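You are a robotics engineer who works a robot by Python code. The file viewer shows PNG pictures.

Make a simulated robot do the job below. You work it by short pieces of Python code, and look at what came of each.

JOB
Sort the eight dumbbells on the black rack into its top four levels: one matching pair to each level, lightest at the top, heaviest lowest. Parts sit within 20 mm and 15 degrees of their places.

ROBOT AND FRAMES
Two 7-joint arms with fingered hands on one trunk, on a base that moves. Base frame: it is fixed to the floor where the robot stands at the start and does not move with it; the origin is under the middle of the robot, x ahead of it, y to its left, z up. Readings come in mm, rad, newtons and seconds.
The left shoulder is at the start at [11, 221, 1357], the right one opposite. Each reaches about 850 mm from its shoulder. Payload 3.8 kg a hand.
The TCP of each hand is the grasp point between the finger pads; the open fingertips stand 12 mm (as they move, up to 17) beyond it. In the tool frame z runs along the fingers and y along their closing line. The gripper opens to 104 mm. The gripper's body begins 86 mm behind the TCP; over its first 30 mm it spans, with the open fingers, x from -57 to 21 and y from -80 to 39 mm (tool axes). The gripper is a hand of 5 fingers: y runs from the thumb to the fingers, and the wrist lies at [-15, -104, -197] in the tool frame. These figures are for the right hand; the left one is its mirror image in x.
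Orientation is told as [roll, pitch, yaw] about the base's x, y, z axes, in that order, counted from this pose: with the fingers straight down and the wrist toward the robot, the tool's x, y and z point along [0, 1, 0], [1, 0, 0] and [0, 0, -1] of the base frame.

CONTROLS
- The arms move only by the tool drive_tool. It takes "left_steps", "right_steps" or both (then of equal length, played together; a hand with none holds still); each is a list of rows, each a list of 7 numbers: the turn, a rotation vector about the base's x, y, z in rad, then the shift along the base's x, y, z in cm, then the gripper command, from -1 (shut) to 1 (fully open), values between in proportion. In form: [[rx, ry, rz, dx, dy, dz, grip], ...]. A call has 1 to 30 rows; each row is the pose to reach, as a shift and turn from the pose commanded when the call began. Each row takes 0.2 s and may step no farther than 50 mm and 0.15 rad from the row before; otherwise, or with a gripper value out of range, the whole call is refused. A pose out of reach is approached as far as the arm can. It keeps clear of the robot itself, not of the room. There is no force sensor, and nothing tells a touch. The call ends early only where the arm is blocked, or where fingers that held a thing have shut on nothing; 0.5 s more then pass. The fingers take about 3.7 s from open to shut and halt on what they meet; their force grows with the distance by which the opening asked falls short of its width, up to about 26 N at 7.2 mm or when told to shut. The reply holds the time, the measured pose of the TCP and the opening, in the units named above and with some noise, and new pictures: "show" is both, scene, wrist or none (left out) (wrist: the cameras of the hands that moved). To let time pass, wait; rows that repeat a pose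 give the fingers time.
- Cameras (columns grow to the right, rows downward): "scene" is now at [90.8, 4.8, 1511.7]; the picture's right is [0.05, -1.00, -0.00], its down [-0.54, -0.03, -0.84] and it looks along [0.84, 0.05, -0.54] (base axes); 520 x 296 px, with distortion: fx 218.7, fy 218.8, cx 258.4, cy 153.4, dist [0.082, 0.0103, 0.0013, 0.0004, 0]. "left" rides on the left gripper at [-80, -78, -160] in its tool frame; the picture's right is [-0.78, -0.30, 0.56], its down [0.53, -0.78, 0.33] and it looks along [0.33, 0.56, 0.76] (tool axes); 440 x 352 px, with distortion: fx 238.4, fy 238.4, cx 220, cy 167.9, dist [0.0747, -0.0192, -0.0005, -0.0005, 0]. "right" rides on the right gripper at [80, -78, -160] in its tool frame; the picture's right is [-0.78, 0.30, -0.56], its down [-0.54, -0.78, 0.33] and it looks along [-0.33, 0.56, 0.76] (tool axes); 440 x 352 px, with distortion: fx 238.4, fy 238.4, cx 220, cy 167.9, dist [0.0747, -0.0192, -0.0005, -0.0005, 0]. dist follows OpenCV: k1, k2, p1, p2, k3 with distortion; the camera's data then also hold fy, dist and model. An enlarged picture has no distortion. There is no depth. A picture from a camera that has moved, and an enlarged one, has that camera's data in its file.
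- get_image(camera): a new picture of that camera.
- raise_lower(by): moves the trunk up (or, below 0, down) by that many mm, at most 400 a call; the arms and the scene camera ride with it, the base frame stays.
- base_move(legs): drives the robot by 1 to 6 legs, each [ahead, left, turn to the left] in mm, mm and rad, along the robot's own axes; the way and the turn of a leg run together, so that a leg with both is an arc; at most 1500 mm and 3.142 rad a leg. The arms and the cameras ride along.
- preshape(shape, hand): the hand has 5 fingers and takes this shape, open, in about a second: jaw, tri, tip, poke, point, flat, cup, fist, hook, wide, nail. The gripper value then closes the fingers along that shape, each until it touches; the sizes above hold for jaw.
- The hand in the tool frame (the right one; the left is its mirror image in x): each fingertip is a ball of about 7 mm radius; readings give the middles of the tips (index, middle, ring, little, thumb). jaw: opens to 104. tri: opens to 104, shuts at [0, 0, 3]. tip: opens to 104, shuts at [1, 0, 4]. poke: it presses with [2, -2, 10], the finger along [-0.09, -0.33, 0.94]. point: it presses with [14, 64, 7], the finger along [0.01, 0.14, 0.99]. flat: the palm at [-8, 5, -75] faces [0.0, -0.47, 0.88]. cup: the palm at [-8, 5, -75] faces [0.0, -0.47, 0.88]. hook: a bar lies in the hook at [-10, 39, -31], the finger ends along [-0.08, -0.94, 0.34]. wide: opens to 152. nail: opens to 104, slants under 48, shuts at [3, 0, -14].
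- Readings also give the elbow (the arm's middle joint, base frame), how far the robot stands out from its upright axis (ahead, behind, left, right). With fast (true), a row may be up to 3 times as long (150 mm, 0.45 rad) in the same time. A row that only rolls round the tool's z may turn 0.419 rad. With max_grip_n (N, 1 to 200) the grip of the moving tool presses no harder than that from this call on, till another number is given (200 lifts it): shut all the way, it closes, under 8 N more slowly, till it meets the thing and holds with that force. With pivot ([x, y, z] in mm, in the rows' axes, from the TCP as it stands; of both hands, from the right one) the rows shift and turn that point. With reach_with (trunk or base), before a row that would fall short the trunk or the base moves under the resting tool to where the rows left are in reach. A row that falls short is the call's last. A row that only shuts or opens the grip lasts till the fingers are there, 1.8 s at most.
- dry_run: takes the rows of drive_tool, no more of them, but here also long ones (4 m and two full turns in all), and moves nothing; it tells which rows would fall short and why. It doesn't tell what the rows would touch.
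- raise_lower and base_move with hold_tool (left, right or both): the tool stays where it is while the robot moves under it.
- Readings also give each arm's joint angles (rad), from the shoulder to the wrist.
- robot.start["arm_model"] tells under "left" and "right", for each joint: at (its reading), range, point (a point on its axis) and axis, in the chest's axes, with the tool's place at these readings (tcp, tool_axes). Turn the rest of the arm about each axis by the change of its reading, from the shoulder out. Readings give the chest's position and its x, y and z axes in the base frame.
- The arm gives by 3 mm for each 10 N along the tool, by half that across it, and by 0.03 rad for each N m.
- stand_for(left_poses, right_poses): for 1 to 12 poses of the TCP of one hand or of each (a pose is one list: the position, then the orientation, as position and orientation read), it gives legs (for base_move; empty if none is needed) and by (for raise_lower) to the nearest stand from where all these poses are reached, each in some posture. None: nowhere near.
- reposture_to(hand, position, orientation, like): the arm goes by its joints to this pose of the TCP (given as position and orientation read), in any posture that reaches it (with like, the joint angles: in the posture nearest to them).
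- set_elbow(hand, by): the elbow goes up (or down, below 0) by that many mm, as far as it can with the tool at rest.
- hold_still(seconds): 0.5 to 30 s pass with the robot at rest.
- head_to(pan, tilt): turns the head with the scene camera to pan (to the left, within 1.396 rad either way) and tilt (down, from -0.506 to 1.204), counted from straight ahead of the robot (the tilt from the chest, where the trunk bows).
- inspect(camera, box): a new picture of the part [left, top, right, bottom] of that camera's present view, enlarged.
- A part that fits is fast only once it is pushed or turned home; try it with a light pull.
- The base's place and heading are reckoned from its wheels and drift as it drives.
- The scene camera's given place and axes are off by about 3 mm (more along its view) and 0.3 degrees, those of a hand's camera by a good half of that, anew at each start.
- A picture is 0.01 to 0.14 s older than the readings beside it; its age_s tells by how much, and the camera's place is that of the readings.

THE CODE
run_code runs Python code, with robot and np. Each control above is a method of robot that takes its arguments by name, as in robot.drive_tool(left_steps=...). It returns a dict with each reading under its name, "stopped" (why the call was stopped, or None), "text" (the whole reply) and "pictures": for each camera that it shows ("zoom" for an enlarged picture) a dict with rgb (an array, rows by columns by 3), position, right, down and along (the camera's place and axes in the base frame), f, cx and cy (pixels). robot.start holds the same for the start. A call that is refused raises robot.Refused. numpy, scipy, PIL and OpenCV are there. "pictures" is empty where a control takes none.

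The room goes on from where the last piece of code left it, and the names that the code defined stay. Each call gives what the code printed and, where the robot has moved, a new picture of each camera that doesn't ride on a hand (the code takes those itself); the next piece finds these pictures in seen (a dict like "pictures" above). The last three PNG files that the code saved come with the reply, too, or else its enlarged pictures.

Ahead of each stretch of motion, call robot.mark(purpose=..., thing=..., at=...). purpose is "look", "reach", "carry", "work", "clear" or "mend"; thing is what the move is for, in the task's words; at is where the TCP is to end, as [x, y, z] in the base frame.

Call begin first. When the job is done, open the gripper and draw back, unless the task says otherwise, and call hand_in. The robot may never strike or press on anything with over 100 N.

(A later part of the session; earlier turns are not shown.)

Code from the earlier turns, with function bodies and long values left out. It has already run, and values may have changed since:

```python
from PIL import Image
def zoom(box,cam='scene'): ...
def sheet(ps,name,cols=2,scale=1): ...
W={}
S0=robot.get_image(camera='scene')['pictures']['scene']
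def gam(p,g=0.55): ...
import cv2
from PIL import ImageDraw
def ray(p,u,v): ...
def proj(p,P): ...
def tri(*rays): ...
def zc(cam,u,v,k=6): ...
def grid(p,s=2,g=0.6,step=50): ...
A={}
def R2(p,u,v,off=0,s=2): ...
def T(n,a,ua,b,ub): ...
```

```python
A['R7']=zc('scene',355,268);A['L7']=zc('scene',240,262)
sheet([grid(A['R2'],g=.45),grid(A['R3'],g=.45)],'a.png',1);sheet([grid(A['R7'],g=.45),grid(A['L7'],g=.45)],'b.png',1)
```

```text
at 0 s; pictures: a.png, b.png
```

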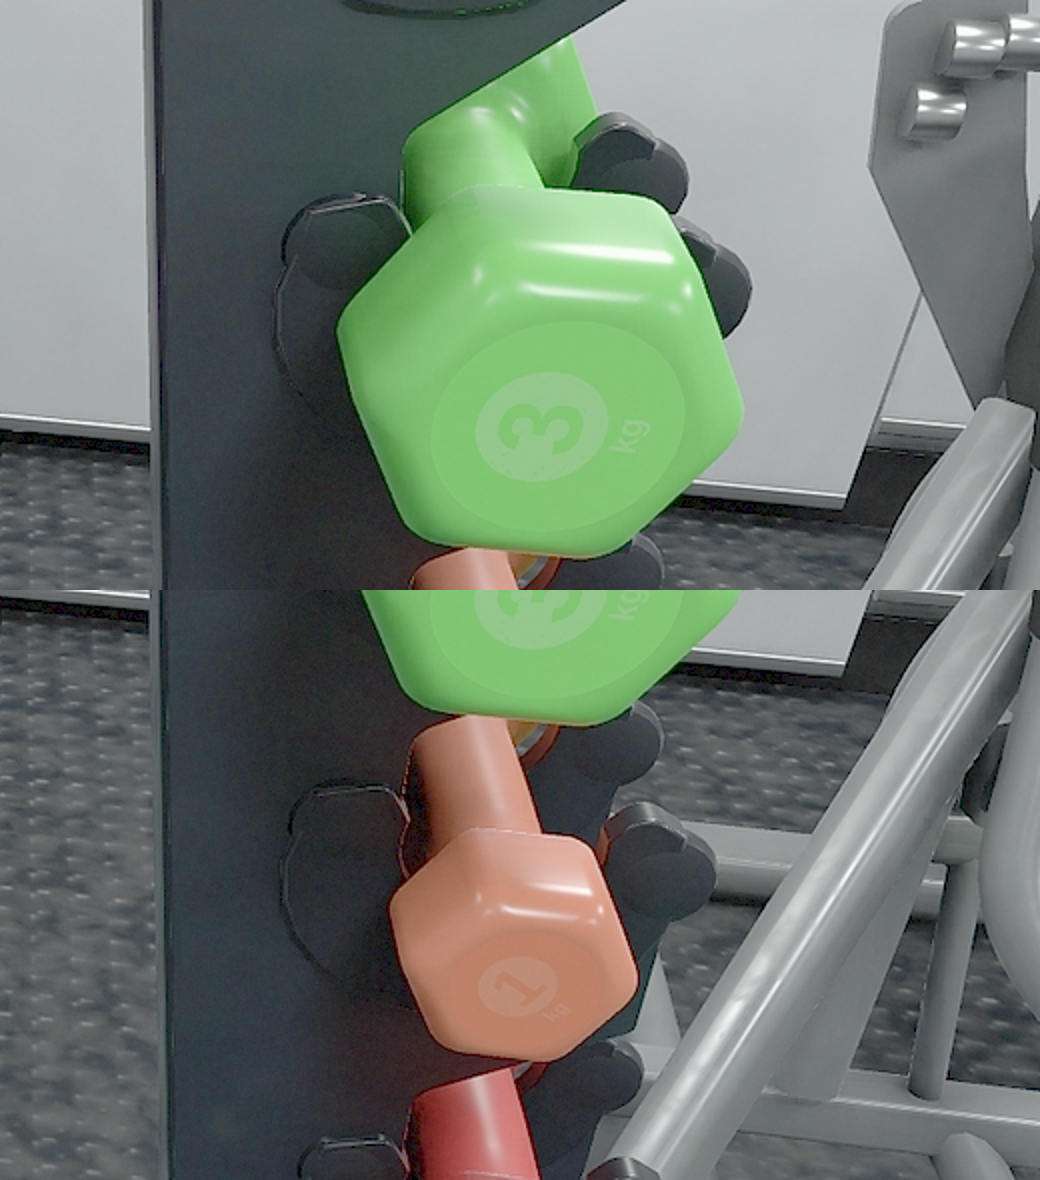

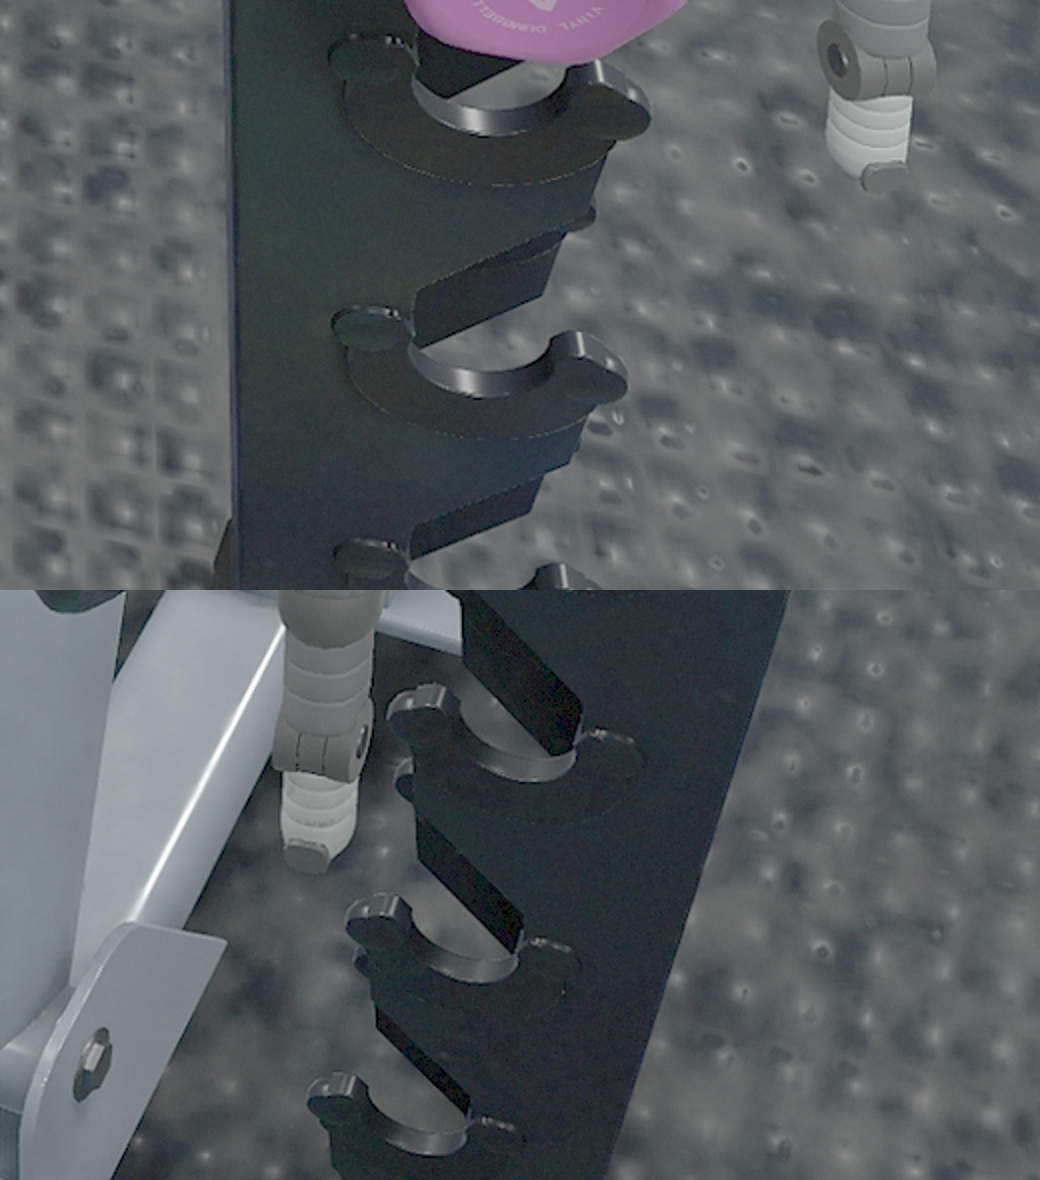

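```python
def onplane(r,P0,n):
    o,d=r;return o+d*((np.array(P0)-o)@n)/(d@n)
obs=[('R1','ob',736,830,590),('R1','ib',339,775,590),('R1','n',752,781,590),('R1','c',707,997,590),('R1','bot',510,912,590),('R1','tip',712,742,590),('R1','tipin',664,772,590),('R1','in',420,765,590),('R1','neck',412,650,590),
('L1','ob',336,253,0),('L1','ib',702,244,0),('L1','n',336,202,0),('L1','c',316,412,0),
('L2','ob',375,857,590),('L2','ib',700,858,590),('L2','n',372,818,590),('L2','c',359,1020,590),
('L4','ob',362,858,590),('L4','ib',632,870,590),('L4','c',357,1005,590),('L4','bot',497,929,590),
('R3','ob',672,885,590),('R3','n',682,850,590),('sr','ob',652,245,0),('sr','n',660,217,0),('sp','ob',622,228,0),
('R7','ob',616,120,0),('R7','ib',370,62,0),('R7','ob',597,384,0),('R7','ib',370,330,0),
('sg','ob',412,240,0),('sg','ob',355,527,0),('L7','ob',415,723,590),('L7','ob',372,930,590),('L7','ob',332,1102,590),('top','b',337,330,0),('top','b',667,340,0),('top','tp',173,154,0),('top','tp',893,170,0)]
for k,f,u,v,off in obs: print(k,f,onplane(R2(A[k],u,v,off),[616,0,0],np.array([1,0,0.])))
```

```text
R1 ob [ 616.  -222.5 1382.9]
R1 ib [ 616.  -145.5 1392.1]
R1 n [ 616. -223. 1392.]
R1 c [ 616.  -225.6 1350.5]
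R1 bot [ 616.  -183.4 1366.6]
R1 tip [ 616.  -213.6 1399. ]
R1 tipin [ 616.  -206.2 1393.4]
R1 in [ 616.  -160.3 1394.1]
R1 neck [ 616.  -154.6 1414.8]
L1 ob [ 616.     7.9 1383.2]
L1 ib [ 616.   -62.3 1385.8]
L1 n [ 616.     8.1 1392.7]
L1 c [ 616.    11.  1352.2]
L2 ob [ 616.    30.2 1303. ]
L2 ib [ 616.   -38.6 1304.3]
L2 n [ 616.    30.9 1311.7]
L2 c [ 616.    33.7 1265. ]
L4 ob [ 616.    75.1 1111.8]
L4 ib [ 616.     6.3 1110.8]
L4 c [ 616.    78.2 1062.9]
L4 bot [ 616.    40.8 1090.2]
R3 ob [ 616.  -273.5 1173.9]
R3 n [ 616.  -273.2 1183.7]
sr ob [ 616.  -296.3 1067.8]
sr n [ 616.  -295.9 1077.1]
sp ob [ 616.  -323.1  900.9]
R7 ob [ 616.  -351.1  750.4]
R7 ib [ 616.  -269.9  773.9]
R7 ob [ 616.  -381.1  601.2]
R7 ib [ 616.  -298.6  626.8]
sg ob [616.   92.1 970.9]
sg ob [616.  115.1 846.6]
L7 ob [616.  139.6 728.9]
L7 ob [616.  162.7 608.7]
L7 ob [616.  186.4 493.8]
top b [ 616.   -77.  1449.5]
top b [ 616.  -134.7 1448.3]
top tp [ 616.   -45.7 1476.7]
top tp [ 616.  -167.6 1474.7]
at 0 s; pictures: none, as the robot has not moved
```

```python
from scipy.optimize import least_squares
from scipy.spatial.transform import Rotation as Rot
# (pic, side, level, feature, plate(0 front,1 back), u,v,off)
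O=[('R1',-1,1,'ob',0,736,830,590),('R1',-1,1,'ib',0,339,775,590),('R1',-1,1,'n',0,752,781,590),('R1',-1,1,'n',1,686,711,590),('R1',-1,1,'c',0,707,997,590),
('L1',1,1,'ob',0,336,253,0),('L1',1,1,'ib',0,702,244,0),('L1',1,1,'n',0,336,202,0),('L1',1,1,'n',1,383,146,0),('L1',1,1,'c',0,316,412,0),
('L2',1,2,'ob',0,375,857,590),('L2',1,2,'ib',0,700,858,590),('L2',1,2,'n',0,372,818,590),('L2',1,2,'n',1,424,727,590),('L2',1,2,'c',0,359,1020,590),
('L4',1,4,'ob',0,362,858,590),('L4',1,4,'ib',0,632,870,590),('L4',1,4,'c',0,357,1005,590),
('R2',-1,2,'n',1,652,157,0),('R2',-1,2,'n',0,714,260,0),
('R3',-1,3,'ob',0,672,885,590),('R3',-1,3,'n',0,682,850,590),('sr',-1,4,'ob',0,652,245,0),('sr',-1,4,'n',0,660,217,0),('sr',-1,4,'ob',1,607,102,0),('sp',-1,5,'ob',1,586,68,0),
('R7',-1,6,'ob',0,616,120,0),('R7',-1,6,'ib',0,366,62,0),('R7',-1,7,'ob',0,597,384,0),('R7',-1,7,'ib',0,366,330,0),
('sg',1,5,'ob',0,412,240,0),('sg',1,5,'ob',1,462,104,0),('sg',1,6,'ob',0,355,527,0),('L7',1,7,'ob',0,415,723,590),
('L3',1,3,'n',1,440,108,0),
('top',1,1,'b',0,337,330,0),('top',-1,1,'b',0,667,340,0),
('rr',-1,4,'n',0,750,1056,702),('rr',-1,4,'n',1,812,872,702),('rr',-1,4,'c',0,385,1350,702),('rp',-1,4,'c',0,855,752,702),('rp',-1,5,'c',0,325,1332,702),
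('lg',1,5,'ob',0,281,1070,702),('lg',1,5,'ob',1,236,906,702),('lg',1,6,'ob',0,462,1346,702)]
feats=['ib','n','c','b']
def unpack(x):
    m=dict(x0=x[0],y0=x[1],psi=x[2],u1=x[3],sl=x[4],D=x[5],z=x[6:13],f={'ob':(0,0)})
    for i,f in enumerate(feats): m['f'][f]=x[13+2*i:15+2*i]
    return m
def axes(m):
    c,s=np.cos(m['psi']),np.sin(m['psi']);return np.array([c,s,0]),np.array([-s,c,0])
def mp(m,s,l,du,dz,w):
    ew,eu=axes(m);z=m['z'][l-1];u=m['u1']+m['sl']*(m['z'][0]-z)+du
    return np.array([m['x0'],m['y0'],z+dz])+ew*w+eu*s*u
def res(x):
    m=unpack(x);r=[]
    for k,s,l,f,pl,u,v,off in O:
        P=mp(m,s,l,*m['f'][f],pl*m['D']+(3 if f in'cb' else 0))
        o,d=R2(A[k],u,v,off);e=np.cross(P-o,d);r+=list(e)
    return np.array(r)
x0=[625,-108,-0.15,115,.24,60,1383,1300,1190,1080,930,790,650,-72,5,0,9,3,-35,-85,65]
sol=least_squares(res,x0,loss='soft_l1');M=unpack(sol.x);print(M,M['psi'],M['sl'])
for o,e in zip(O,np.linalg.norm(res(sol.x).reshape(-1,3),axis=1)): print(o[:5],round(e,1))
```

```text
{'x0': np.float64(624.4502217059287), 'y0': np.float64(-104.78218577762955), 'psi': np.float64(-0.15754692529959458), 'u1': np.float64(118.15049166560756), 'sl': np.float64(0.19393666691244474), 'D': np.float64(66.51955815342757), 'z': array([1386.2, 1291.2, 1187.8, 1077.6,  920.5,  789.9,  655.8]), 'f': {'ob': (0, 0), 'ib': array([-75.6,   5.5]), 'n': array([3.3, 6.4]), 'c': array([  5.4, -47. ]), 'b': array([-89.3,  61.4])}} -0.15754692529959458 0.19393666691244474
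('R1', -1, 1, 'ob', 0) 3.3
('R1', -1, 1, 'ib', 0) 0.8
('R1', -1, 1, 'n', 0) 6.0
('R1', -1, 1, 'n', 1) 5.2
('R1', -1, 1, 'c', 0) 13.5
('L1', 1, 1, 'ob', 0) 10.1
('L1', 1, 1, 'ib', 0) 9.4
('L1', 1, 1, 'n', 0) 9.1
('L1', 1, 1, 'n', 1) 10.7
('L1', 1, 1, 'c', 0) 6.4
('L2', 1, 2, 'ob', 0) 1.6
('L2', 1, 2, 'ib', 0) 4.5
('L2', 1, 2, 'n', 0) 2.6
('L2', 1, 2, 'n', 1) 1.1
('L2', 1, 2, 'c', 0) 4.5
('L4', 1, 4, 'ob', 0) 10.7
('L4', 1, 4, 'ib', 0) 12.3
('L4', 1, 4, 'c', 0) 7.9
('R2', -1, 2, 'n', 1) 5.8
('R2', -1, 2, 'n', 0) 2.8
('R3', -1, 3, 'ob', 0) 5.2
('R3', -1, 3, 'n', 0) 1.5
('sr', -1, 4, 'ob', 0) 7.8
('sr', -1, 4, 'n', 0) 8.0
('sr', -1, 4, 'ob', 1) 6.6
('sp', -1, 5, 'ob', 1) 1.5
('R7', -1, 6, 'ob', 0) 3.1
('R7', -1, 6, 'ib', 0) 0.9
('R7', -1, 7, 'ob', 0) 3.4
('R7', -1, 7, 'ib', 0) 1.2
('sg', 1, 5, 'ob', 0) 5.8
('sg', 1, 5, 'ob', 1) 2.3
('sg', 1, 6, 'ob', 0) 1.6
('L7', 1, 7, 'ob', 0) 0.4
('L3', 1, 3, 'n', 1) 7.7
('top', 1, 1, 'b', 0) 2.7
('top', -1, 1, 'b', 0) 2.8
('rr', -1, 4, 'n', 0) 0.6
('rr', -1, 4, 'n', 1) 2.8
('rr', -1, 4, 'c', 0) 3.4
('rp', -1, 4, 'c', 0) 3.1
('rp', -1, 5, 'c', 0) 43.2
('lg', 1, 5, 'ob', 0) 1.7
('lg', 1, 5, 'ob', 1) 7.2
('lg', 1, 6, 'ob', 0) 4.2
at 0 s; pictures: none, as the robot has not moved
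```

```python
O2=[o for o in O if o[3] not in 'cb' or o[3] in('ob','ib')]
feats=['ib','n']
def unpack(x):
    m=dict(x0=x[0],y0=x[1],psi=x[2],u1=x[3],sl=x[4],D=x[5],z={1:x[6:13],-1:x[13:20]},f={'ob':(0,0)})
    for i,f in enumerate(feats): m['f'][f]=x[20+2*i:22+2*i]
    return m
def mp(m,s,l,du,dz,w):
    ew,eu=axes(m);z=m['z'][s][l-1];u=m['u1']+m['sl']*(1385-z)+du
    return np.array([m['x0'],m['y0'],z+dz])+ew*w+eu*s*u
def res(x):
    m=unpack(x);r=[]
    for k,s,l,f,pl,u,v,off in O2:
        P=mp(m,s,l,*m['f'][f],pl*m['D'])
        o,d=R2(A[k],u,v,off);e=np.cross(P-o,d);r+=list(e)
    return np.array(r)
zz=[1383,1300,1190,1080,930,790,650]
sol=least_squares(res,[625,-108,-0.15,115,.24,60]+zz+zz+[-72,5,0,9],loss='soft_l1');M=unpack(sol.x);print(M,M['psi'],M['sl'])
for o,e in zip(O2,np.linalg.norm(res(sol.x).reshape(-1,3),axis=1)): print(o[:5],round(e,1))
```

```text
{'x0': np.float64(642.6088067457312), 'y0': np.float64(-108.36482047175433), 'psi': np.float64(-0.1533009364249389), 'u1': np.float64(121.92800866155095), 'sl': np.float64(0.19330114519972494), 'D': np.float64(61.211683971985124), 'z': {1: array([1372.2, 1283.8, 1182.3, 1070.6,  905.9,  763.8,  628.1]), -1: array([1380.9, 1277.3, 1173.2, 1068.6,  908.9,  765.1,  625. ])}, 'f': {'ob': (0, 0), 'ib': array([-78.4,   6.3]), 'n': array([2.1, 9.7])}} -0.1533009364249389 0.19330114519972494
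('R1', -1, 1, 'ob', 0) 3.5
('R1', -1, 1, 'ib', 0) 1.0
('R1', -1, 1, 'n', 0) 5.1
('R1', -1, 1, 'n', 1) 5.8
('L1', 1, 1, 'ob', 0) 6.5
('L1', 1, 1, 'ib', 0) 3.7
('L1', 1, 1, 'n', 0) 8.2
('L1', 1, 1, 'n', 1) 8.9
('L2', 1, 2, 'ob', 0) 1.1
('L2', 1, 2, 'ib', 0) 4.4
('L2', 1, 2, 'n', 0) 0.3
('L2', 1, 2, 'n', 1) 1.1
('L4', 1, 4, 'ob', 0) 10.2
('L4', 1, 4, 'ib', 0) 11.8
('R2', -1, 2, 'n', 1) 1.0
('R2', -1, 2, 'n', 0) 1.9
('R3', -1, 3, 'ob', 0) 4.6
('R3', -1, 3, 'n', 0) 2.3
('sr', -1, 4, 'ob', 0) 5.8
('sr', -1, 4, 'n', 0) 3.3
('sr', -1, 4, 'ob', 1) 5.7
('sp', -1, 5, 'ob', 1) 0.7
('R7', -1, 6, 'ob', 0) 2.9
('R7', -1, 6, 'ib', 0) 0.3
('R7', -1, 7, 'ob', 0) 3.0
('R7', -1, 7, 'ib', 0) 0.8
('sg', 1, 5, 'ob', 0) 3.0
('sg', 1, 5, 'ob', 1) 4.3
('sg', 1, 6, 'ob', 0) 2.5
('L7', 1, 7, 'ob', 0) 0.2
('L3', 1, 3, 'n', 1) 6.6
('rr', -1, 4, 'n', 0) 0.3
('rr', -1, 4, 'n', 1) 0.4
('lg', 1, 5, 'ob', 0) 3.0
('lg', 1, 5, 'ob', 1) 3.4
('lg', 1, 6, 'ob', 0) 3.4
at 0 s; pictures: none, as the robot has not moved
```

```python
def fit(sym,O2,verbose=True):
    def unpack(x):
        m=dict(x0=x[0],y0=x[1],psi=x[2],D=x[3],u=x[4:11],z={1:x[11:18],-1:x[18:25]},f={'ob':(0,0)})
        for i,f in enumerate(feats): m['f'][f]=x[25+2*i:27+2*i]
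        return m
    def res(x):
        m=unpack(x);r=[]
        for k,s,l,f,pl,u,v,off in O2:
            P=mp(m,s,l,*m['f'][f],pl*m['D'])
            o,d=R2(A[k],u,v,off);e=np.cross(P-o,d);r+=list(e)
        return np.r_[r,sym*(m['z'][1]-m['z'][-1])]
    sol=least_squares(res,[625,-108,-0.15,60]+list(115+22*np.arange(7))+zz+zz+[-72,5,0,9],loss='soft_l1');M=unpack(sol.x);print(M,M['psi'])
    if verbose: print([(o[0],o[3],o[4],float(round(e,1))) for o,e in zip(O2,np.linalg.norm(res(sol.x)[:-7].reshape(-1,3),axis=1))])
    return M
def mp(m,s,l,du,dz,w):
    ew,eu=axes(m);z=m['z'][s][l-1];u=m['u'][l-1]+du
    return np.array([m['x0'],m['y0'],z+dz])+ew*w+eu*s*u
M=fit(0.001,O2);M1=fit(3,O2)
```

```text
{'x0': np.float64(639.9520116342644), 'y0': np.float64(-108.42510492676416), 'psi': np.float64(-0.1389035695791864), 'D': np.float64(60.56233385779356), 'u': array([118.4, 143.6, 167.7, 189. , 213.2, 238.5, 265.6]), 'z': {1: array([1373.1, 1285.6, 1185.2, 1074.1,  910.5,  772. ,  638.5]), -1: array([1381.2, 1278.1, 1173.4, 1068.9,  909.2,  764.6,  623.8])}, 'f': {'ob': (0, 0), 'ib': array([-75.6,   6.2]), 'n': array([-0.5,  9.5])}} -0.1389035695791864
[('R1', 'ob', 0, 0.2), ('R1', 'ib', 0, 0.6), ('R1', 'n', 0, 1.1), ('R1', 'n', 1, 1.1), ('L1', 'ob', 0, 0.7), ('L1', 'ib', 0, 0.6), ('L1', 'n', 0, 0.9), ('L1', 'n', 1, 1.4), ('L2', 'ob', 0, 1.4), ('L2', 'ib', 0, 0.7), ('L2', 'n', 0, 0.2), ('L2', 'n', 1, 1.8), ('L4', 'ob', 0, 3.1), ('L4', 'ib', 0, 2.6), ('R2', 'n', 1, 2.9), ('R2', 'n', 0, 3.0), ('R3', 'ob', 0, 0.6), ('R3', 'n', 0, 0.4), ('sr', 'ob', 0, 0.6), ('sr', 'n', 0, 0.4), ('sr', 'ob', 1, 0.5), ('sp', 'ob', 1, 0.3), ('R7', 'ob', 0, 0.6), ('R7', 'ib', 0, 0.7), ('R7', 'ob', 0, 0.2), ('R7', 'ib', 0, 0.7), ('sg', 'ob', 0, 3.9), ('sg', 'ob', 1, 5.5), ('sg', 'ob', 0, 1.6), ('L7',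 'ob', 0, 0.5), ('L3', 'n', 1, 1.0), ('rr', 'n', 0, 3.4), ('rr', 'n', 1, 3.1), ('lg', 'ob', 0, 2.4), ('lg', 'ob', 1, 2.5), ('lg', 'ob', 0, 3.0)]
{'x0': np.float64(642.1355781031897), 'y0': np.float64(-107.59314227579897), 'psi': np.float64(-0.1552485277771811), 'D': np.float64(61.906064379382144), 'u': array([118.7, 143.1, 168.7, 189.4, 213.7, 239.4, 266.4]), 'z': {1: array([1374.1, 1283.2, 1174.9, 1069.7,  908.4,  765.7,  627. ]), -1: array([1380.2, 1282.9, 1174.8, 1069.7,  908.5,  765.7,  626.9])}, 'f': {'ob': (0, 0), 'ib': array([-75.8,   6.6]), 'n': array([-0.5,  9. ])}} -0.1552485277771811
[('R1', 'ob', 0, 1.2), ('R1', 'ib', 0, 1.3), ('R1', 'n', 0, 2.1), ('R1', 'n', 1, 1.7), ('L1', 'ob', 0, 2.3), ('L1', 'ib', 0, 2.9), ('L1', 'n', 0, 0.9), ('L1', 'n', 1, 2.2), ('L2', 'ob', 0, 1.4), ('L2', 'ib', 0, 0.5), ('L2', 'n', 0, 1.0), ('L2', 'n', 1, 1.8), ('L4', 'ob', 0, 3.0), ('L4', 'ib', 0, 2.0), ('R2', 'n', 1, 5.8), ('R2', 'n', 0, 5.6), ('R3', 'ob', 0, 1.1), ('R3', 'n', 0, 0.5), ('sr', 'ob', 0, 0.6), ('sr', 'n', 0, 0.7), ('sr', 'ob', 1, 0.4), ('sp', 'ob', 1, 0.5), ('R7', 'ob', 0, 0.4), ('R7', 'ib', 0, 0.2), ('R7', 'ob', 0, 0.6), ('R7', 'ib', 0, 1.0), ('sg', 'ob', 0, 1.8), ('sg', 'ob', 1, 2.2), ('sg', 'ob', 0, 0.8), ('L7', 'ob', 0, 1.7), ('L3', 'n', 1, 7.0), ('rr', 'n', 0, 3.1), ('rr', 'n', 1, 3.6), ('lg', 'ob', 0, 4.6), ('lg', 'ob', 1, 5.2), ('lg', 'ob', 0, 4.5)]
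at 0 s; pictures: none, as the robot has not moved
```

```python
ew,eu=axes(M);P0=np.array([M['x0'],M['y0'],0]);ez=np.array([0,0,1.])
def rect(pics,org,ax,ay,nx,ny,s,g=.45):
    X,Y=np.meshgrid(np.arange(nx),np.arange(ny))
    P=org+X[...,None]*ax/s+Y[...,None]*ay/s
    out=np.zeros((ny,nx,3),np.uint8)
    for p in pics:
        uv=proj(p,P.reshape(-1,3)).reshape(ny,nx,2).astype(np.float32)
        h,w=p['rgb'].shape[:2]
        Q=P-p['position'];cosang=(Q@p['along'])/np.linalg.norm(Q,axis=2)
        ok=(uv[...,0]>1)&(uv[...,0]<w-2)&(uv[...,1]>1)&(uv[...,1]<h-2)&(cosang>0.5)
        im=cv2.remap(gam(p,g),uv[...,0],uv[...,1],cv2.INTER_CUBIC);out[ok]=im[ok]
    return out
def rackimg(pics,umin,umax,zmin,zmax,s=3,w=0,g=.45):
    im=Image.fromarray(rect(pics,P0+ew*w+eu*umax+ez*zmax,-eu,-ez,int((umax-umin)*s),int((zmax-zmin)*s),s,g));d=ImageDraw.Draw(im,'RGBA')
    for u in range(umin,umax+1,20): d.line([((umax-u)*s,0),((umax-u)*s,im.height)],fill=(255,255,0,60));d.text(((umax-u)*s+2,2),str(u),fill=(255,255,0))
    for z in range(zmin,zmax+1,20): d.line([(0,(zmax-z)*s),(im.width,(zmax-z)*s)],fill=(255,255,0,60));d.text((2,(zmax-z)*s),str(z),fill=(255,255,0))
    return np.array(im)
sc=[A[k] for k in('top','R1','L1','R2','L2','R3','L3','L4','sr','sp','sg')]
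sheet([rackimg(sc,0,220,1140,1480),rackimg(sc,-220,0,1140,1480)],'a.png');sheet([rackimg(sc,40,260,840,1200),rackimg(sc,-260,-40,840,1200)],'b.png')
def floorimg(pics,z=30):
    s=.6;im=Image.fromarray(rect(pics,np.array([1300,900,z]),np.array([0,-1.,0]),np.array([-1.,0,0]),int(1800*s),int(1400*s),s,.6));d=ImageDraw.Draw(im,'RGBA')
    for y in range(-900,901,100): d.line([((900-y)*s,0),((900-y)*s,im.height)],fill=(255,255,0,60));d.text(((900-y)*s+2,2),str(y),fill=(255,255,0))
    for x in range(-100,1301,100): d.line([(0,(1300-x)*s),(im.width,(1300-x)*s)],fill=(255,255,0,60));d.text((2,(1300-x)*s),str(x),fill=(255,255,0))
    return im
floorimg([S0,W['right'],W['left']]).save('c.png')
```

```text
at 0 s; pictures: a.png, b.png, c.png
```

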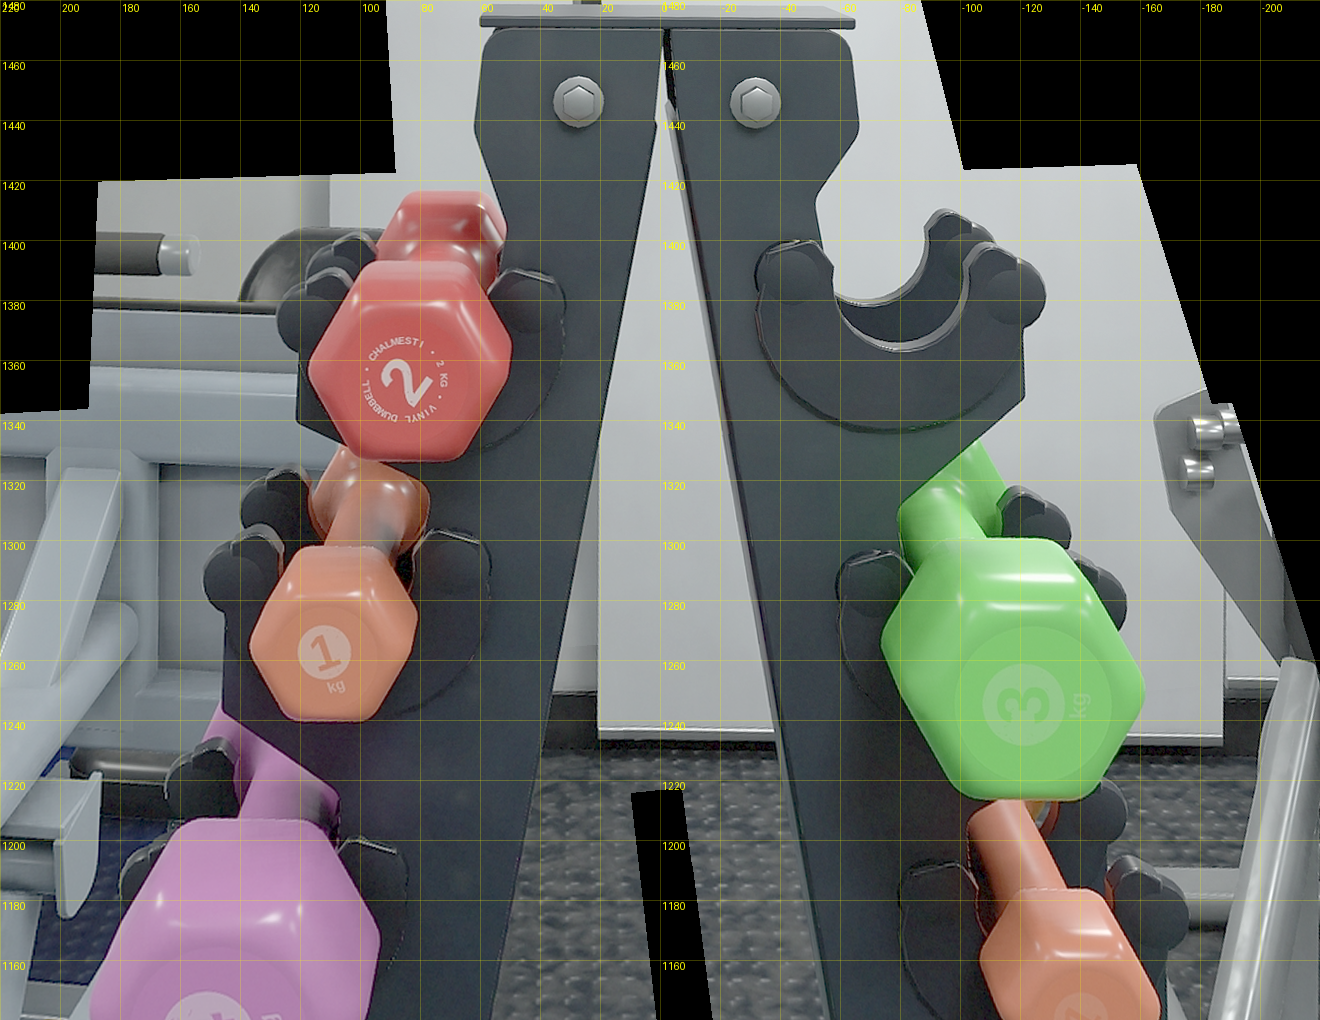

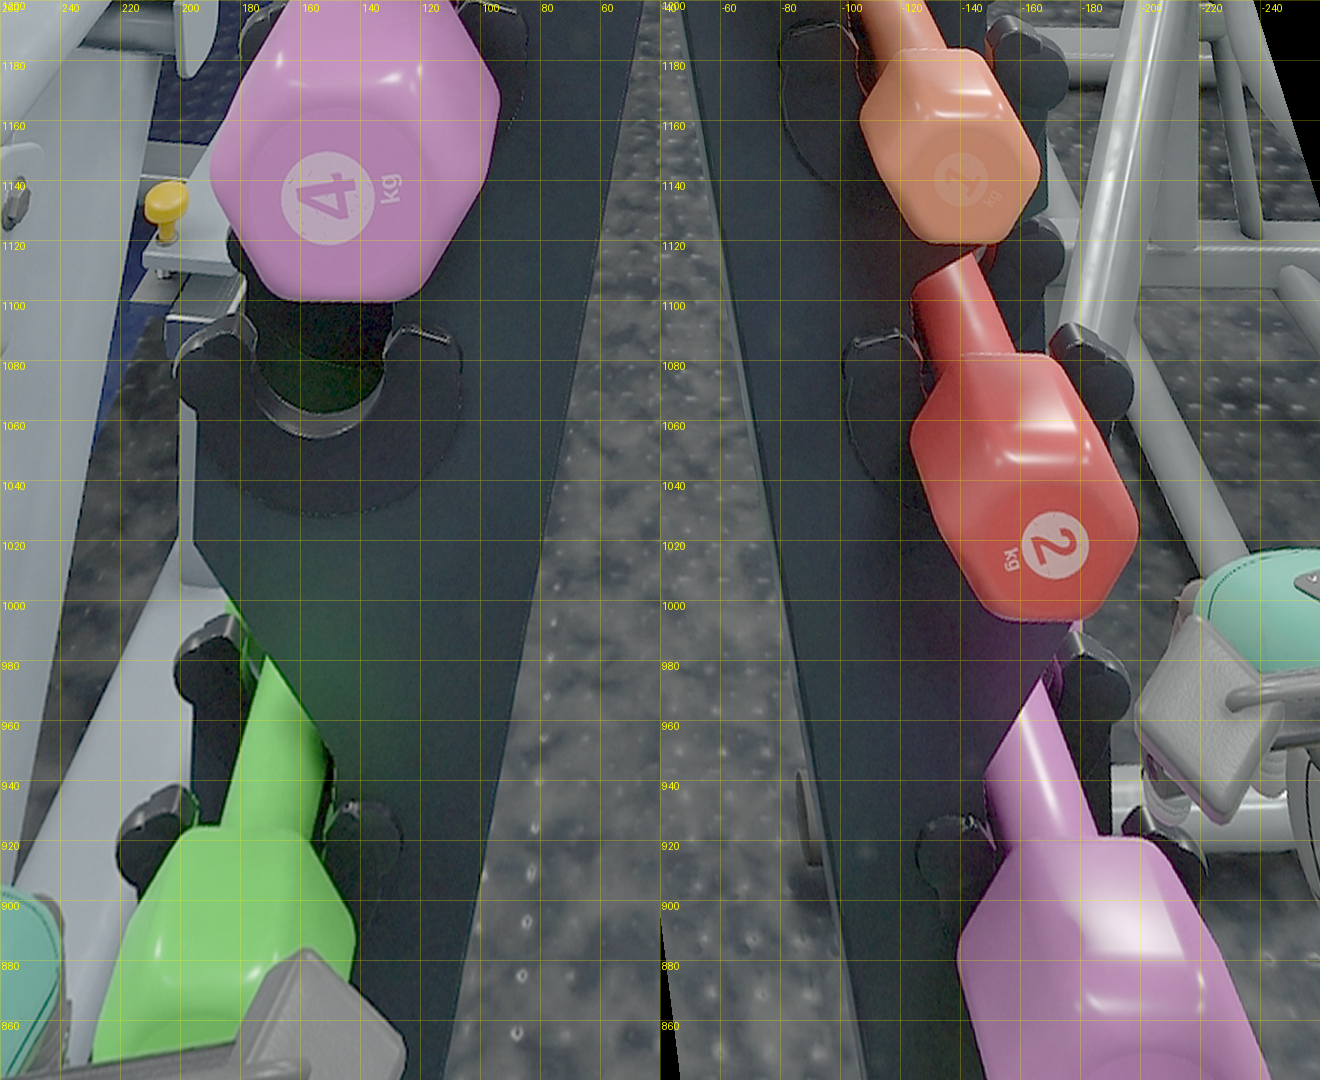

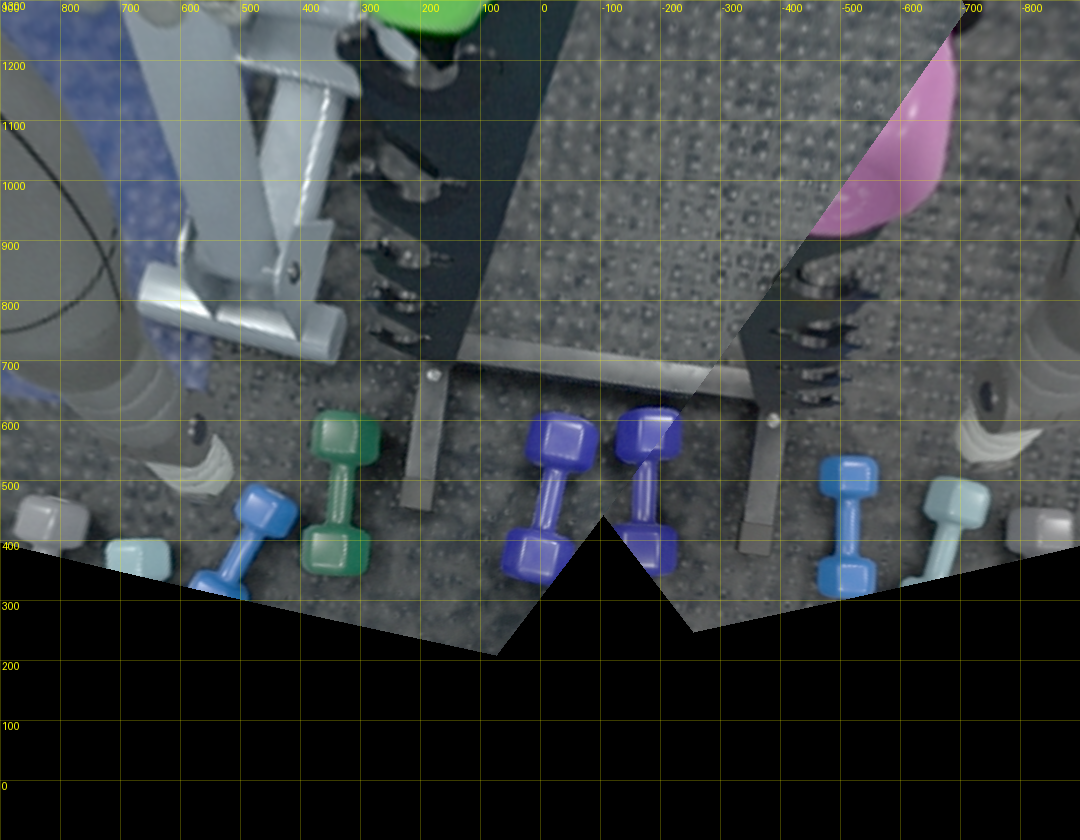

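```python
print('left bracket bolt',tri(R2(A['L4'],132,657,590),R2(W['left'],298,103)))
print('left bracket corner',tri(R2(S0,590,435,0,3),R2(W['left'],210,155)))
print('right pulley',tri(R2(S0,1228,348,0,3),R2(W['right'],780,146)))
print('right bolts',tri(R2(S0,1203,290,0,3),R2(W['right'],818,73)))
print('right tube end',tri(R2(S0,1205,398,0,3),R2(W['right'],725,172)))
print('right pad end',tri(R2(S0,1295,435,0,3),R2(W['right'],742,245)))
R0=np.array([[0,1,0],[1,0,0],[0,0,-1.]]).T
def rpy(R): return Rot.from_matrix(R@R0.T).as_euler('xyz')
def Rof(o): return Rot.from_euler('xyz',o).as_matrix()@R0
def Rgrasp(s,t,yaw=0):
    z=-s*np.cos(t)*eu-np.sin(t)*ez;y=-s*np.sin(t)*eu+np.cos(t)*ez
    R=np.stack([np.cross(y,z),y,z],1)
    return Rot.from_rotvec(y*s*yaw).as_matrix()@R
def slot(s,l): return mp(M,s,l,-38,3,35.5)
for s in(1,-1):
    for l in range(1,6): print(s,l,slot(s,l))
for s,h in((1,'left'),(-1,'right')):
  for t in(0,.6):
    for ls in([1,2,3],[3,4,5]):
        ps=[list(slot(s,l))+list(rpy(Rgrasp(s,t))) for l in ls]
        r=robot.stand_for(**{h+'_poses':[[float(v) for v in p] for p in ps]});print(h,t,ls,r['text'])
```

```text
left bracket bolt (array([1173.6,  264.7,  807.3]), [3.210345759606501, 3.2103457596064313])
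left bracket corner (array([1207.1,  442.7,  835.2]), [3.8622443697792206, 3.862244369779224])
right pulley (array([ 1686.6, -1000.3,   844.5]), [3.3385951872285204, 3.33859518722835])
right bolts (array([1785.2, -947.7,  953.9]), [6.621632135522714, 6.62163213552257])
right tube end (array([1580.8, -924.9,  762.9]), [7.391130365382818, 7.391130365382707])
right pad end (array([ 1541. , -1117.8,   693.4]), [9.686984585823993, 9.686984585824117])
1 1 [ 686.2  -33.7 1376.1]
1 2 [ 689.7   -8.8 1288.6]
1 3 [ 693.1   15.2 1188.2]
1 4 [ 696.    36.2 1077.1]
1 5 [699.4  60.2 913.5]
-1 1 [ 664.  -192.9 1384.2]
-1 2 [ 660.5 -217.9 1281.1]
-1 3 [ 657.1 -241.8 1176.4]
-1 4 [ 654.2 -262.8 1071.9]
-1 5 [ 650.9 -286.8  912.2]
solution.py:74: UserWarning: Gimbal lock detected. Setting third angle to zero since it is not possible to uniquely determine all angles.
left 0 [1, 2, 3] legs: [[75.0, 225.0, 0.0], [0.0, 0.0, -1.571]]
by: -100.0
left 0 [3, 4, 5] legs: [[75.0, 225.0, 0.0], [0.0, 0.0, -0.262]]
by: -400.0
left 0.6 [1, 2, 3] legs: [[75.0, 225.0, 0.0], [0.0, 0.0, -1.571]]
by: 0.0
left 0.6 [3, 4, 5] legs: [[75.0, 225.0, 0.0], [0.0, 0.0, -1.571]]
by: -200.0
right 0 [1, 2, 3] legs: [[0.0, -225.0, 0.0], [0.0, 0.0, 0.524]]
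by: -200.0
right 0 [3, 4, 5] legs: [[0.0, -150.0, 0.0], [0.0, 0.0, 0.262]]
by: -400.0
right 0.6 [1, 2, 3] legs: [[0.0, -150.0, 0.0], [0.0, 0.0, 1.047]]
by: -100.0
right 0.6 [3, 4, 5] legs: [[0.0, -225.0, 0.0], [0.0, 0.0, 0.524]]
by: -300.0
at 0 s; pictures: scene
```

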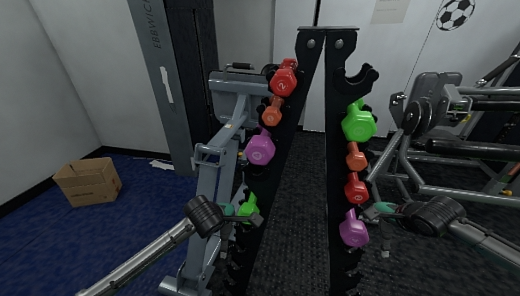

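```python
import warnings;warnings.filterwarnings('ignore')
robot.mark(purpose='look',thing='floor between the base and the rack',at=[517.6,-297.9,981.3])
r=robot.head_to(pan=-0.35,tilt=1.2);last=r
F=r['pictures']['scene'];print(r['text'])
sheet([gam(F)],'a.png',1,2)
def floorimg(pics,z=30):
    s=.6;im=Image.fromarray(rect(pics,np.array([1000,900,z]),np.array([0,-1.,0]),np.array([-1.,0,0]),int(2000*s),int(1400*s),s,.6));d=ImageDraw.Draw(im,'RGBA')
    for y in range(-1100,901,100): d.line([((900-y)*s,0),((900-y)*s,im.height)],fill=(255,255,0,60));d.text(((900-y)*s+2,2),str(y),fill=(255,255,0))
    for x in range(-400,1001,100): d.line([(0,(1000-x)*s),(im.width,(1000-x)*s)],fill=(255,255,0,60));d.text((2,(1000-x)*s),str(x),fill=(255,255,0))
    return im
floorimg([F]).save('b.png')
```

```text
time: 1.4
left_position: [482.6, 115.0, 979.9]
left_orientation: [0.002, 0.0, 0.001]
left_opening: 103.6
left_shape: jaw
left_fingertips: [[-5.9, 58.2, 1.8], [11.4, 59.0, 3.5], [28.2, 60.1, -0.1], [43.3, 57.0, -19.3], [0.3, -58.5, 2.6]]
left_joint angles: [0.442, 0.541, -0.757, 1.868, 0.232, -1.339, 0.824]
left_elbow: [139.1, 354.3, 1129.6]
right_position: [517.6, -297.8, 981.3]
right_orientation: [0.0, 0.0, 0.0]
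right_opening: 103.7
right_shape: jaw
right_fingertips: [[6.8, 58.0, 3.1], [-11.2, 58.9, 3.6], [-28.0, 59.1, 0.0], [-43.0, 56.9, -19.0], [0.5, -58.6, 1.7]]
right_joint angles: [0.524, 0.991, -0.763, 1.726, 0.679, -0.963, 0.66]
right_elbow: [116.2, -455.8, 1214.8]
trunk travel left (down, up): [-426.0, 30.0]
robot x, y, heading: [-1.8, -1.7, 0.002]
stands out: [593.0, 316.0, 431.0, 532.0]
chest position: [-29.5, 0.6, 1356.5]
chest axes: [[1.0, 0.0, -0.0032], [0.0, 1.0, 0.0], [0.0032, 0.0, 1.0]]
head pan, tilt: [-0.349, 1.199]
at 1 s; pictures: scene, a.png, b.png
```

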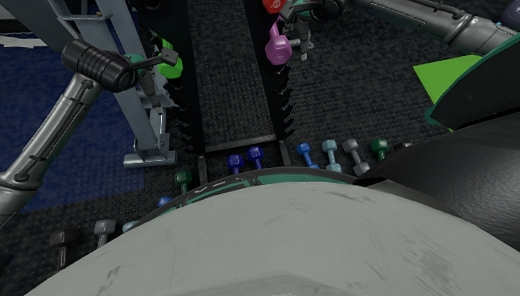

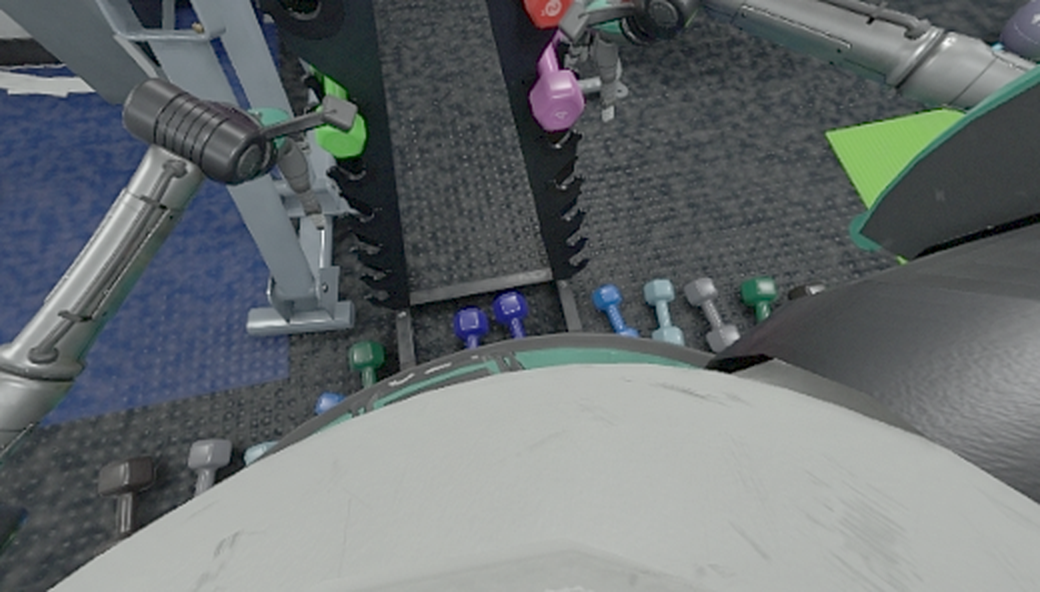

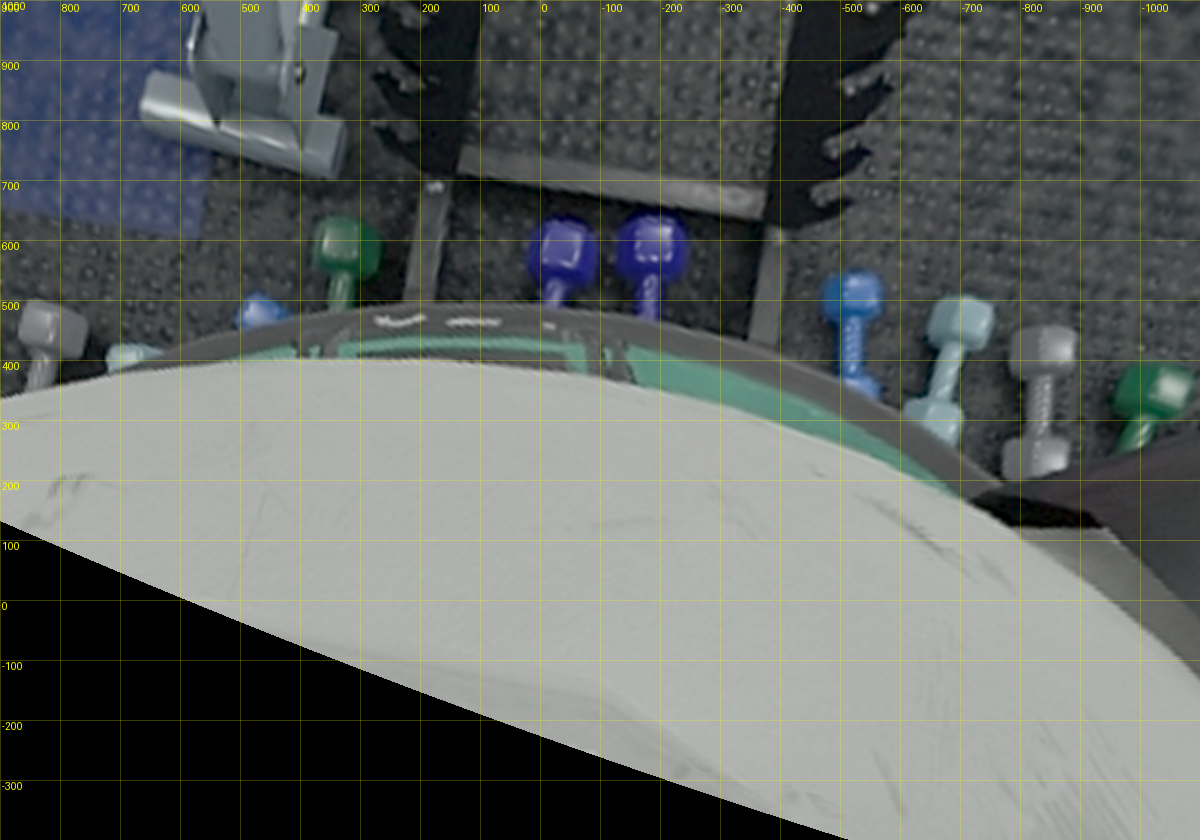

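```python
AM=robot.start['arm_model']
def fk(h,q,full=False):
    m=AM[h];R=np.eye(3);t=np.zeros(3);pts=[];axs=[]
    for i in range(7):
        p=np.array(m['point'][i]);a=np.array(m['axis'][i]);a=a/np.linalg.norm(a)
        pts.append(R@p+t);axs.append(R@a)
        Ri=Rot.from_rotvec(a*(q[i]-m['at'][i])).as_matrix()
        t=R@(p-Ri@p)+t;R=R@Ri
    P=R@np.array(m['tcp'])+t;Rt=R@np.array(m['tool_axes']).T
    return (P,Rt,np.array(pts),np.array(axs)) if full else (P,Rt)
def chest(bx,by,hd,dz=0):
    Rc=Rot.from_euler('z',hd).as_matrix();return np.array([bx,by,1356.6+dz])+Rc@[-28,2,0],Rc
def ik(h,P,R,C,q0=None,wq=3):
    c,Rc=C;Pl=Rc.T@(P-c);Rl=Rc.T@R;rg=np.array(AM[h]['range'])
    q0=np.array(AM[h]['at'] if q0 is None else q0)
    def f(q):
        p,r=fk(h,q);return np.r_[p-Pl,200*Rot.from_matrix(r@Rl.T).as_rotvec(),wq*(q-q0)]
    s=least_squares(f,np.clip(q0,rg[:,0]+.051,rg[:,1]-.051),bounds=(rg[:,0]+.05,rg[:,1]-.05))
    return s.x,np.linalg.norm(s.fun[:6])
def torque(h,q,m=4):
    P,R,pts,axs=fk(h,q,True);return np.array([a@np.cross((P-p)/1000,[0,0,-9.81*m]) for p,a in zip(pts,axs)])
np.set_printoptions(precision=2,suppress=True,linewidth=160)
for st in[(0,-225,.524),(0,-225,.785),(20,-280,.785),(20,-250,1.0)]:
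  print(st)
  for t in(0.1,.6):
    for l,dz in((1,0),(2,0),(3,0),(4,-100),(4,-300),(5,-300)):
        q,e=ik('right',slot(-1,l),Rgrasp(-1,t),chest(*st,dz));print(t,l,dz,q,round(e,1),np.round(torque('right',q),0))
```

```text
(0, -225, 0.524)
0.1 1 0 [ 0.93  1.09 -0.8   1.28  0.31  0.92  1.22] 0.2 [-23.  -2. -19.  -5.  -6.  -2.  -1.]
0.1 2 0 [ 0.73  1.05 -0.78  1.17  0.35  1.11  1.08] 0.2 [-22.  -3. -18.  -7.  -7.  -4.  -1.]
0.1 3 0 [ 0.68  0.91 -0.85  0.87  0.33  1.37  1.  ] 0.4 [-22.  -4. -15.  -7.  -7.  -4.  -1.]
0.1 4 -100 [ 0.65  0.94 -0.84  0.86  0.34  1.41  1.01] 0.4 [-21.  -4. -15.  -7.  -7.  -4.  -1.]
0.1 4 -300 [ 0.75  1.24 -0.69  1.31  0.38  1.04  1.23] 0.2 [-21.  -4. -19.  -4.  -7.  -2.  -1.]
0.1 5 -300 [ 0.59  1.06 -0.77  1.01  0.37  1.36  1.05] 0.3 [-20.  -5. -16.  -6.  -7.  -4.  -1.]
0.6 1 0 [ 0.87  0.61  0.12  1.29  1.76 -1.28 -0.88] 0.2 [-23.  -2. -11. -10.  -7.  -6.  -1.]
0.6 2 0 [ 0.62  0.56  0.26  1.31  1.79 -1.33 -1.07] 0.2 [-22.  -3. -10. -12.  -8.  -4.  -1.]
0.6 3 0 [ 0.85  1.2  -1.04  1.19  0.04  0.99  1.26] 0.3 [-22.  -3. -19.  -4.  -7.  -3.  -1.]
0.6 4 -100 [ 0.8   1.23 -1.01  1.19  0.05  1.03  1.25] 0.3 [-21.  -4. -18.  -4.  -7.  -3.  -1.]
0.6 4 -300 [ 0.76  0.67  0.29  1.33  1.81 -1.41 -0.89] 0.2 [-21.  -4. -10. -10.  -7.  -5.  -1.]
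0.6 5 -300 [ 0.78  1.32 -0.94  1.25  0.04  1.05  1.33] 0.2 [-20.  -4. -19.  -3.  -8.  -2.  -1.]
(0, -225, 0.785)
0.1 1 0 [ 0.66  1.67 -0.9   1.52  0.91  1.08  0.89] 0.1 [-19.  -7. -19.   1.  -6.  -5.  -1.]
0.1 2 0 [ 0.42  1.58 -0.91  1.4   0.95  1.31  0.76] 0.1 [-18.  -9. -18.  -1.  -6.  -6.  -1.]
0.1 3 0 [ 0.06  1.3  -0.55  1.14  0.71  1.43  0.79] 0.1 [-17. -10. -17.  -4.  -6.  -5.  -1.]
0.1 4 -100 [ 0.02  1.33 -0.57  1.12  0.76  1.49  0.79] 0.1 [-17. -11. -16.  -3.  -6.  -6.  -1.]
0.1 4 -300 [ 0.78  1.8  -1.16  1.51  0.96  1.27  0.92] 0.1 [-17.  -8. -18.   1.  -6.  -5.  -1.]
0.1 5 -300 [ 0.24  1.55 -0.96  1.23  0.98  1.58  0.74] 0.1 [-16. -11. -16.  -0.  -6.  -6.  -1.]
0.6 1 0 [ 2.53  1.72 -2.25  1.53  2.81 -0.82 -1.25] 1.1 [-19.   7. -19.  -1.  -6.  -3.  -1.]
0.6 2 0 [ 2.62  1.9  -2.47  1.53  2.81 -0.89 -1.46] 0.6 [-18.   8. -19.  -5.  -7.  -1.  -1.]
0.6 3 0 [ 0.44  1.68 -1.02  1.41  0.62  1.07  0.9 ] 0.1 [-17.  -9. -18.   0.  -6.  -5.  -1.]
0.6 4 -100 [ 0.44  1.7  -1.08  1.39  0.65  1.14  0.88] 0.1 [-17. -10. -17.   0.  -6.  -6.  -1.]
0.6 4 -300 [ 2.24  1.85 -1.94  1.53  2.81 -0.98 -1.27] 0.5 [-17.   7. -18.  -2.  -7.  -3.  -1.]
0.6 5 -300 [ 0.56  1.81 -1.17  1.44  0.65  1.17  0.95] 0.1 [-16.  -9. -17.   1.  -7.  -5.  -1.]
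(20, -280, 0.785)
0.1 1 0 [ 0.59  1.59 -0.76  1.62  0.92  0.93  0.79] 0.1 [-20.  -6. -20.  -1.  -5.  -6.  -1.]
0.1 2 0 [ 0.36  1.53 -0.78  1.52  0.93  1.16  0.66] 0.1 [-19.  -7. -19.  -2.  -5.  -6.  -1.]
0.1 3 0 [ 0.05  1.25 -0.49  1.29  0.67  1.28  0.71] 0.1 [-18.  -8. -17.  -6.  -5.  -6.  -1.]
0.1 4 -100 [ 0.    1.3  -0.51  1.28  0.73  1.35  0.69] 0.1 [-18.  -9. -17.  -5.  -5.  -6.  -1.]
0.1 4 -300 [ 0.77  1.78 -1.1   1.65  1.    1.13  0.8 ] 0.1 [-18.  -6. -18.   1.  -6.  -5.  -1.]
0.1 5 -300 [ 0.25  1.54 -0.93  1.4   0.98  1.44  0.62] 0.1 [-17.  -9. -17.  -2.  -5.  -6.  -1.]
0.6 1 0 [ 2.72  1.68 -2.49  1.64  2.81 -0.66 -1.23] 1.7 [-20.   6. -20.  -1.  -5.  -3.  -1.]
0.6 2 0 [ 0.56  1.74 -0.83  1.65  0.5   0.75  1.11] 0.1 [-19.  -6. -19.   1.  -6.  -4.  -1.]
0.6 3 0 [ 0.44  1.65 -0.97  1.55  0.63  0.91  0.84] 0.1 [-18.  -7. -18.  -1.  -5.  -6.  -1.]
0.6 4 -100 [ 0.46  1.68 -1.03  1.55  0.67  0.97  0.81] 0.1 [-18.  -8. -18.  -1.  -6.  -6.  -1.]
0.6 4 -300 [ 2.24  1.83 -1.98  1.67  2.81 -0.8  -1.25] 0.6 [-18.   5. -19.  -1.  -6.  -3.  -1.]
0.6 5 -300 [ 0.57  1.8  -1.12  1.6   0.67  1.    0.88] 0.1 [-17.  -8. -18.   1.  -6.  -6.  -1.]
(20, -250, 1.0)
0.1 1 0 [ 1.07  2.02 -1.44  1.74  1.06  1.13  0.75] 0.1 [-15.  -6. -18.   1.  -5.  -6.  -1.]
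0.1 2 0 [ 0.81  1.9  -1.55  1.63  1.16  1.45  0.58] 0.1 [-14.  -8. -16.   1.  -5.  -7.  -1.]
0.1 3 0 [ 0.31  1.67 -1.37  1.39  1.26  1.73  0.47] 0.1 [-13. -12. -14.   1.  -4.  -7.  -1.]
0.1 4 -100 [ 0.29  1.68 -1.41  1.36  1.27  1.8   0.48] 0.1 [-13. -12. -13.   1.  -4.  -7.  -1.]
0.1 4 -300 [ 1.16  2.14 -1.59  1.72  0.98  1.27  0.85] 0.1 [-13.  -5. -17.   1.  -6.  -5.  -1.]
0.1 5 -300 [ 0.57  1.81 -1.64  1.46  1.23  1.78  0.54] 0.2 [-12. -11. -13.   1.  -4.  -7.  -1.]
0.6 1 0 [ 2.2   2.07 -1.76  1.75  2.57 -0.83 -1.05] 0.3 [-15.   7. -18.  -2.  -6.  -4.  -1.]
0.6 2 0 [ 2.54  2.32 -2.05  1.75  2.36 -0.99 -1.14] 0.3 [-14.  10. -15.  -7.  -7.  -4.  -1.]
0.6 3 0 [ 0.72  1.97 -1.56  1.63  0.88  1.16  0.68] 0.1 [-13.  -9. -15.   1.  -5.  -7.  -1.]
0.6 4 -100 [ 0.73  1.99 -1.61  1.61  0.87  1.21  0.67] 0.1 [-13.  -9. -15.   1.  -5.  -7.  -1.]
0.6 4 -300 [ 2.32  2.22 -1.72  1.73  2.48 -1.04 -1.01] 0.3 [-13.   9. -16.  -3.  -7.  -5.  -1.]
0.6 5 -300 [ 2.6   2.52 -2.    1.65  2.3  -1.24 -1.27] 0.2 [-12.  11. -12.  -9.  -8.  -3.  -1.]
at 1 s; pictures: none, as the robot has not moved
```

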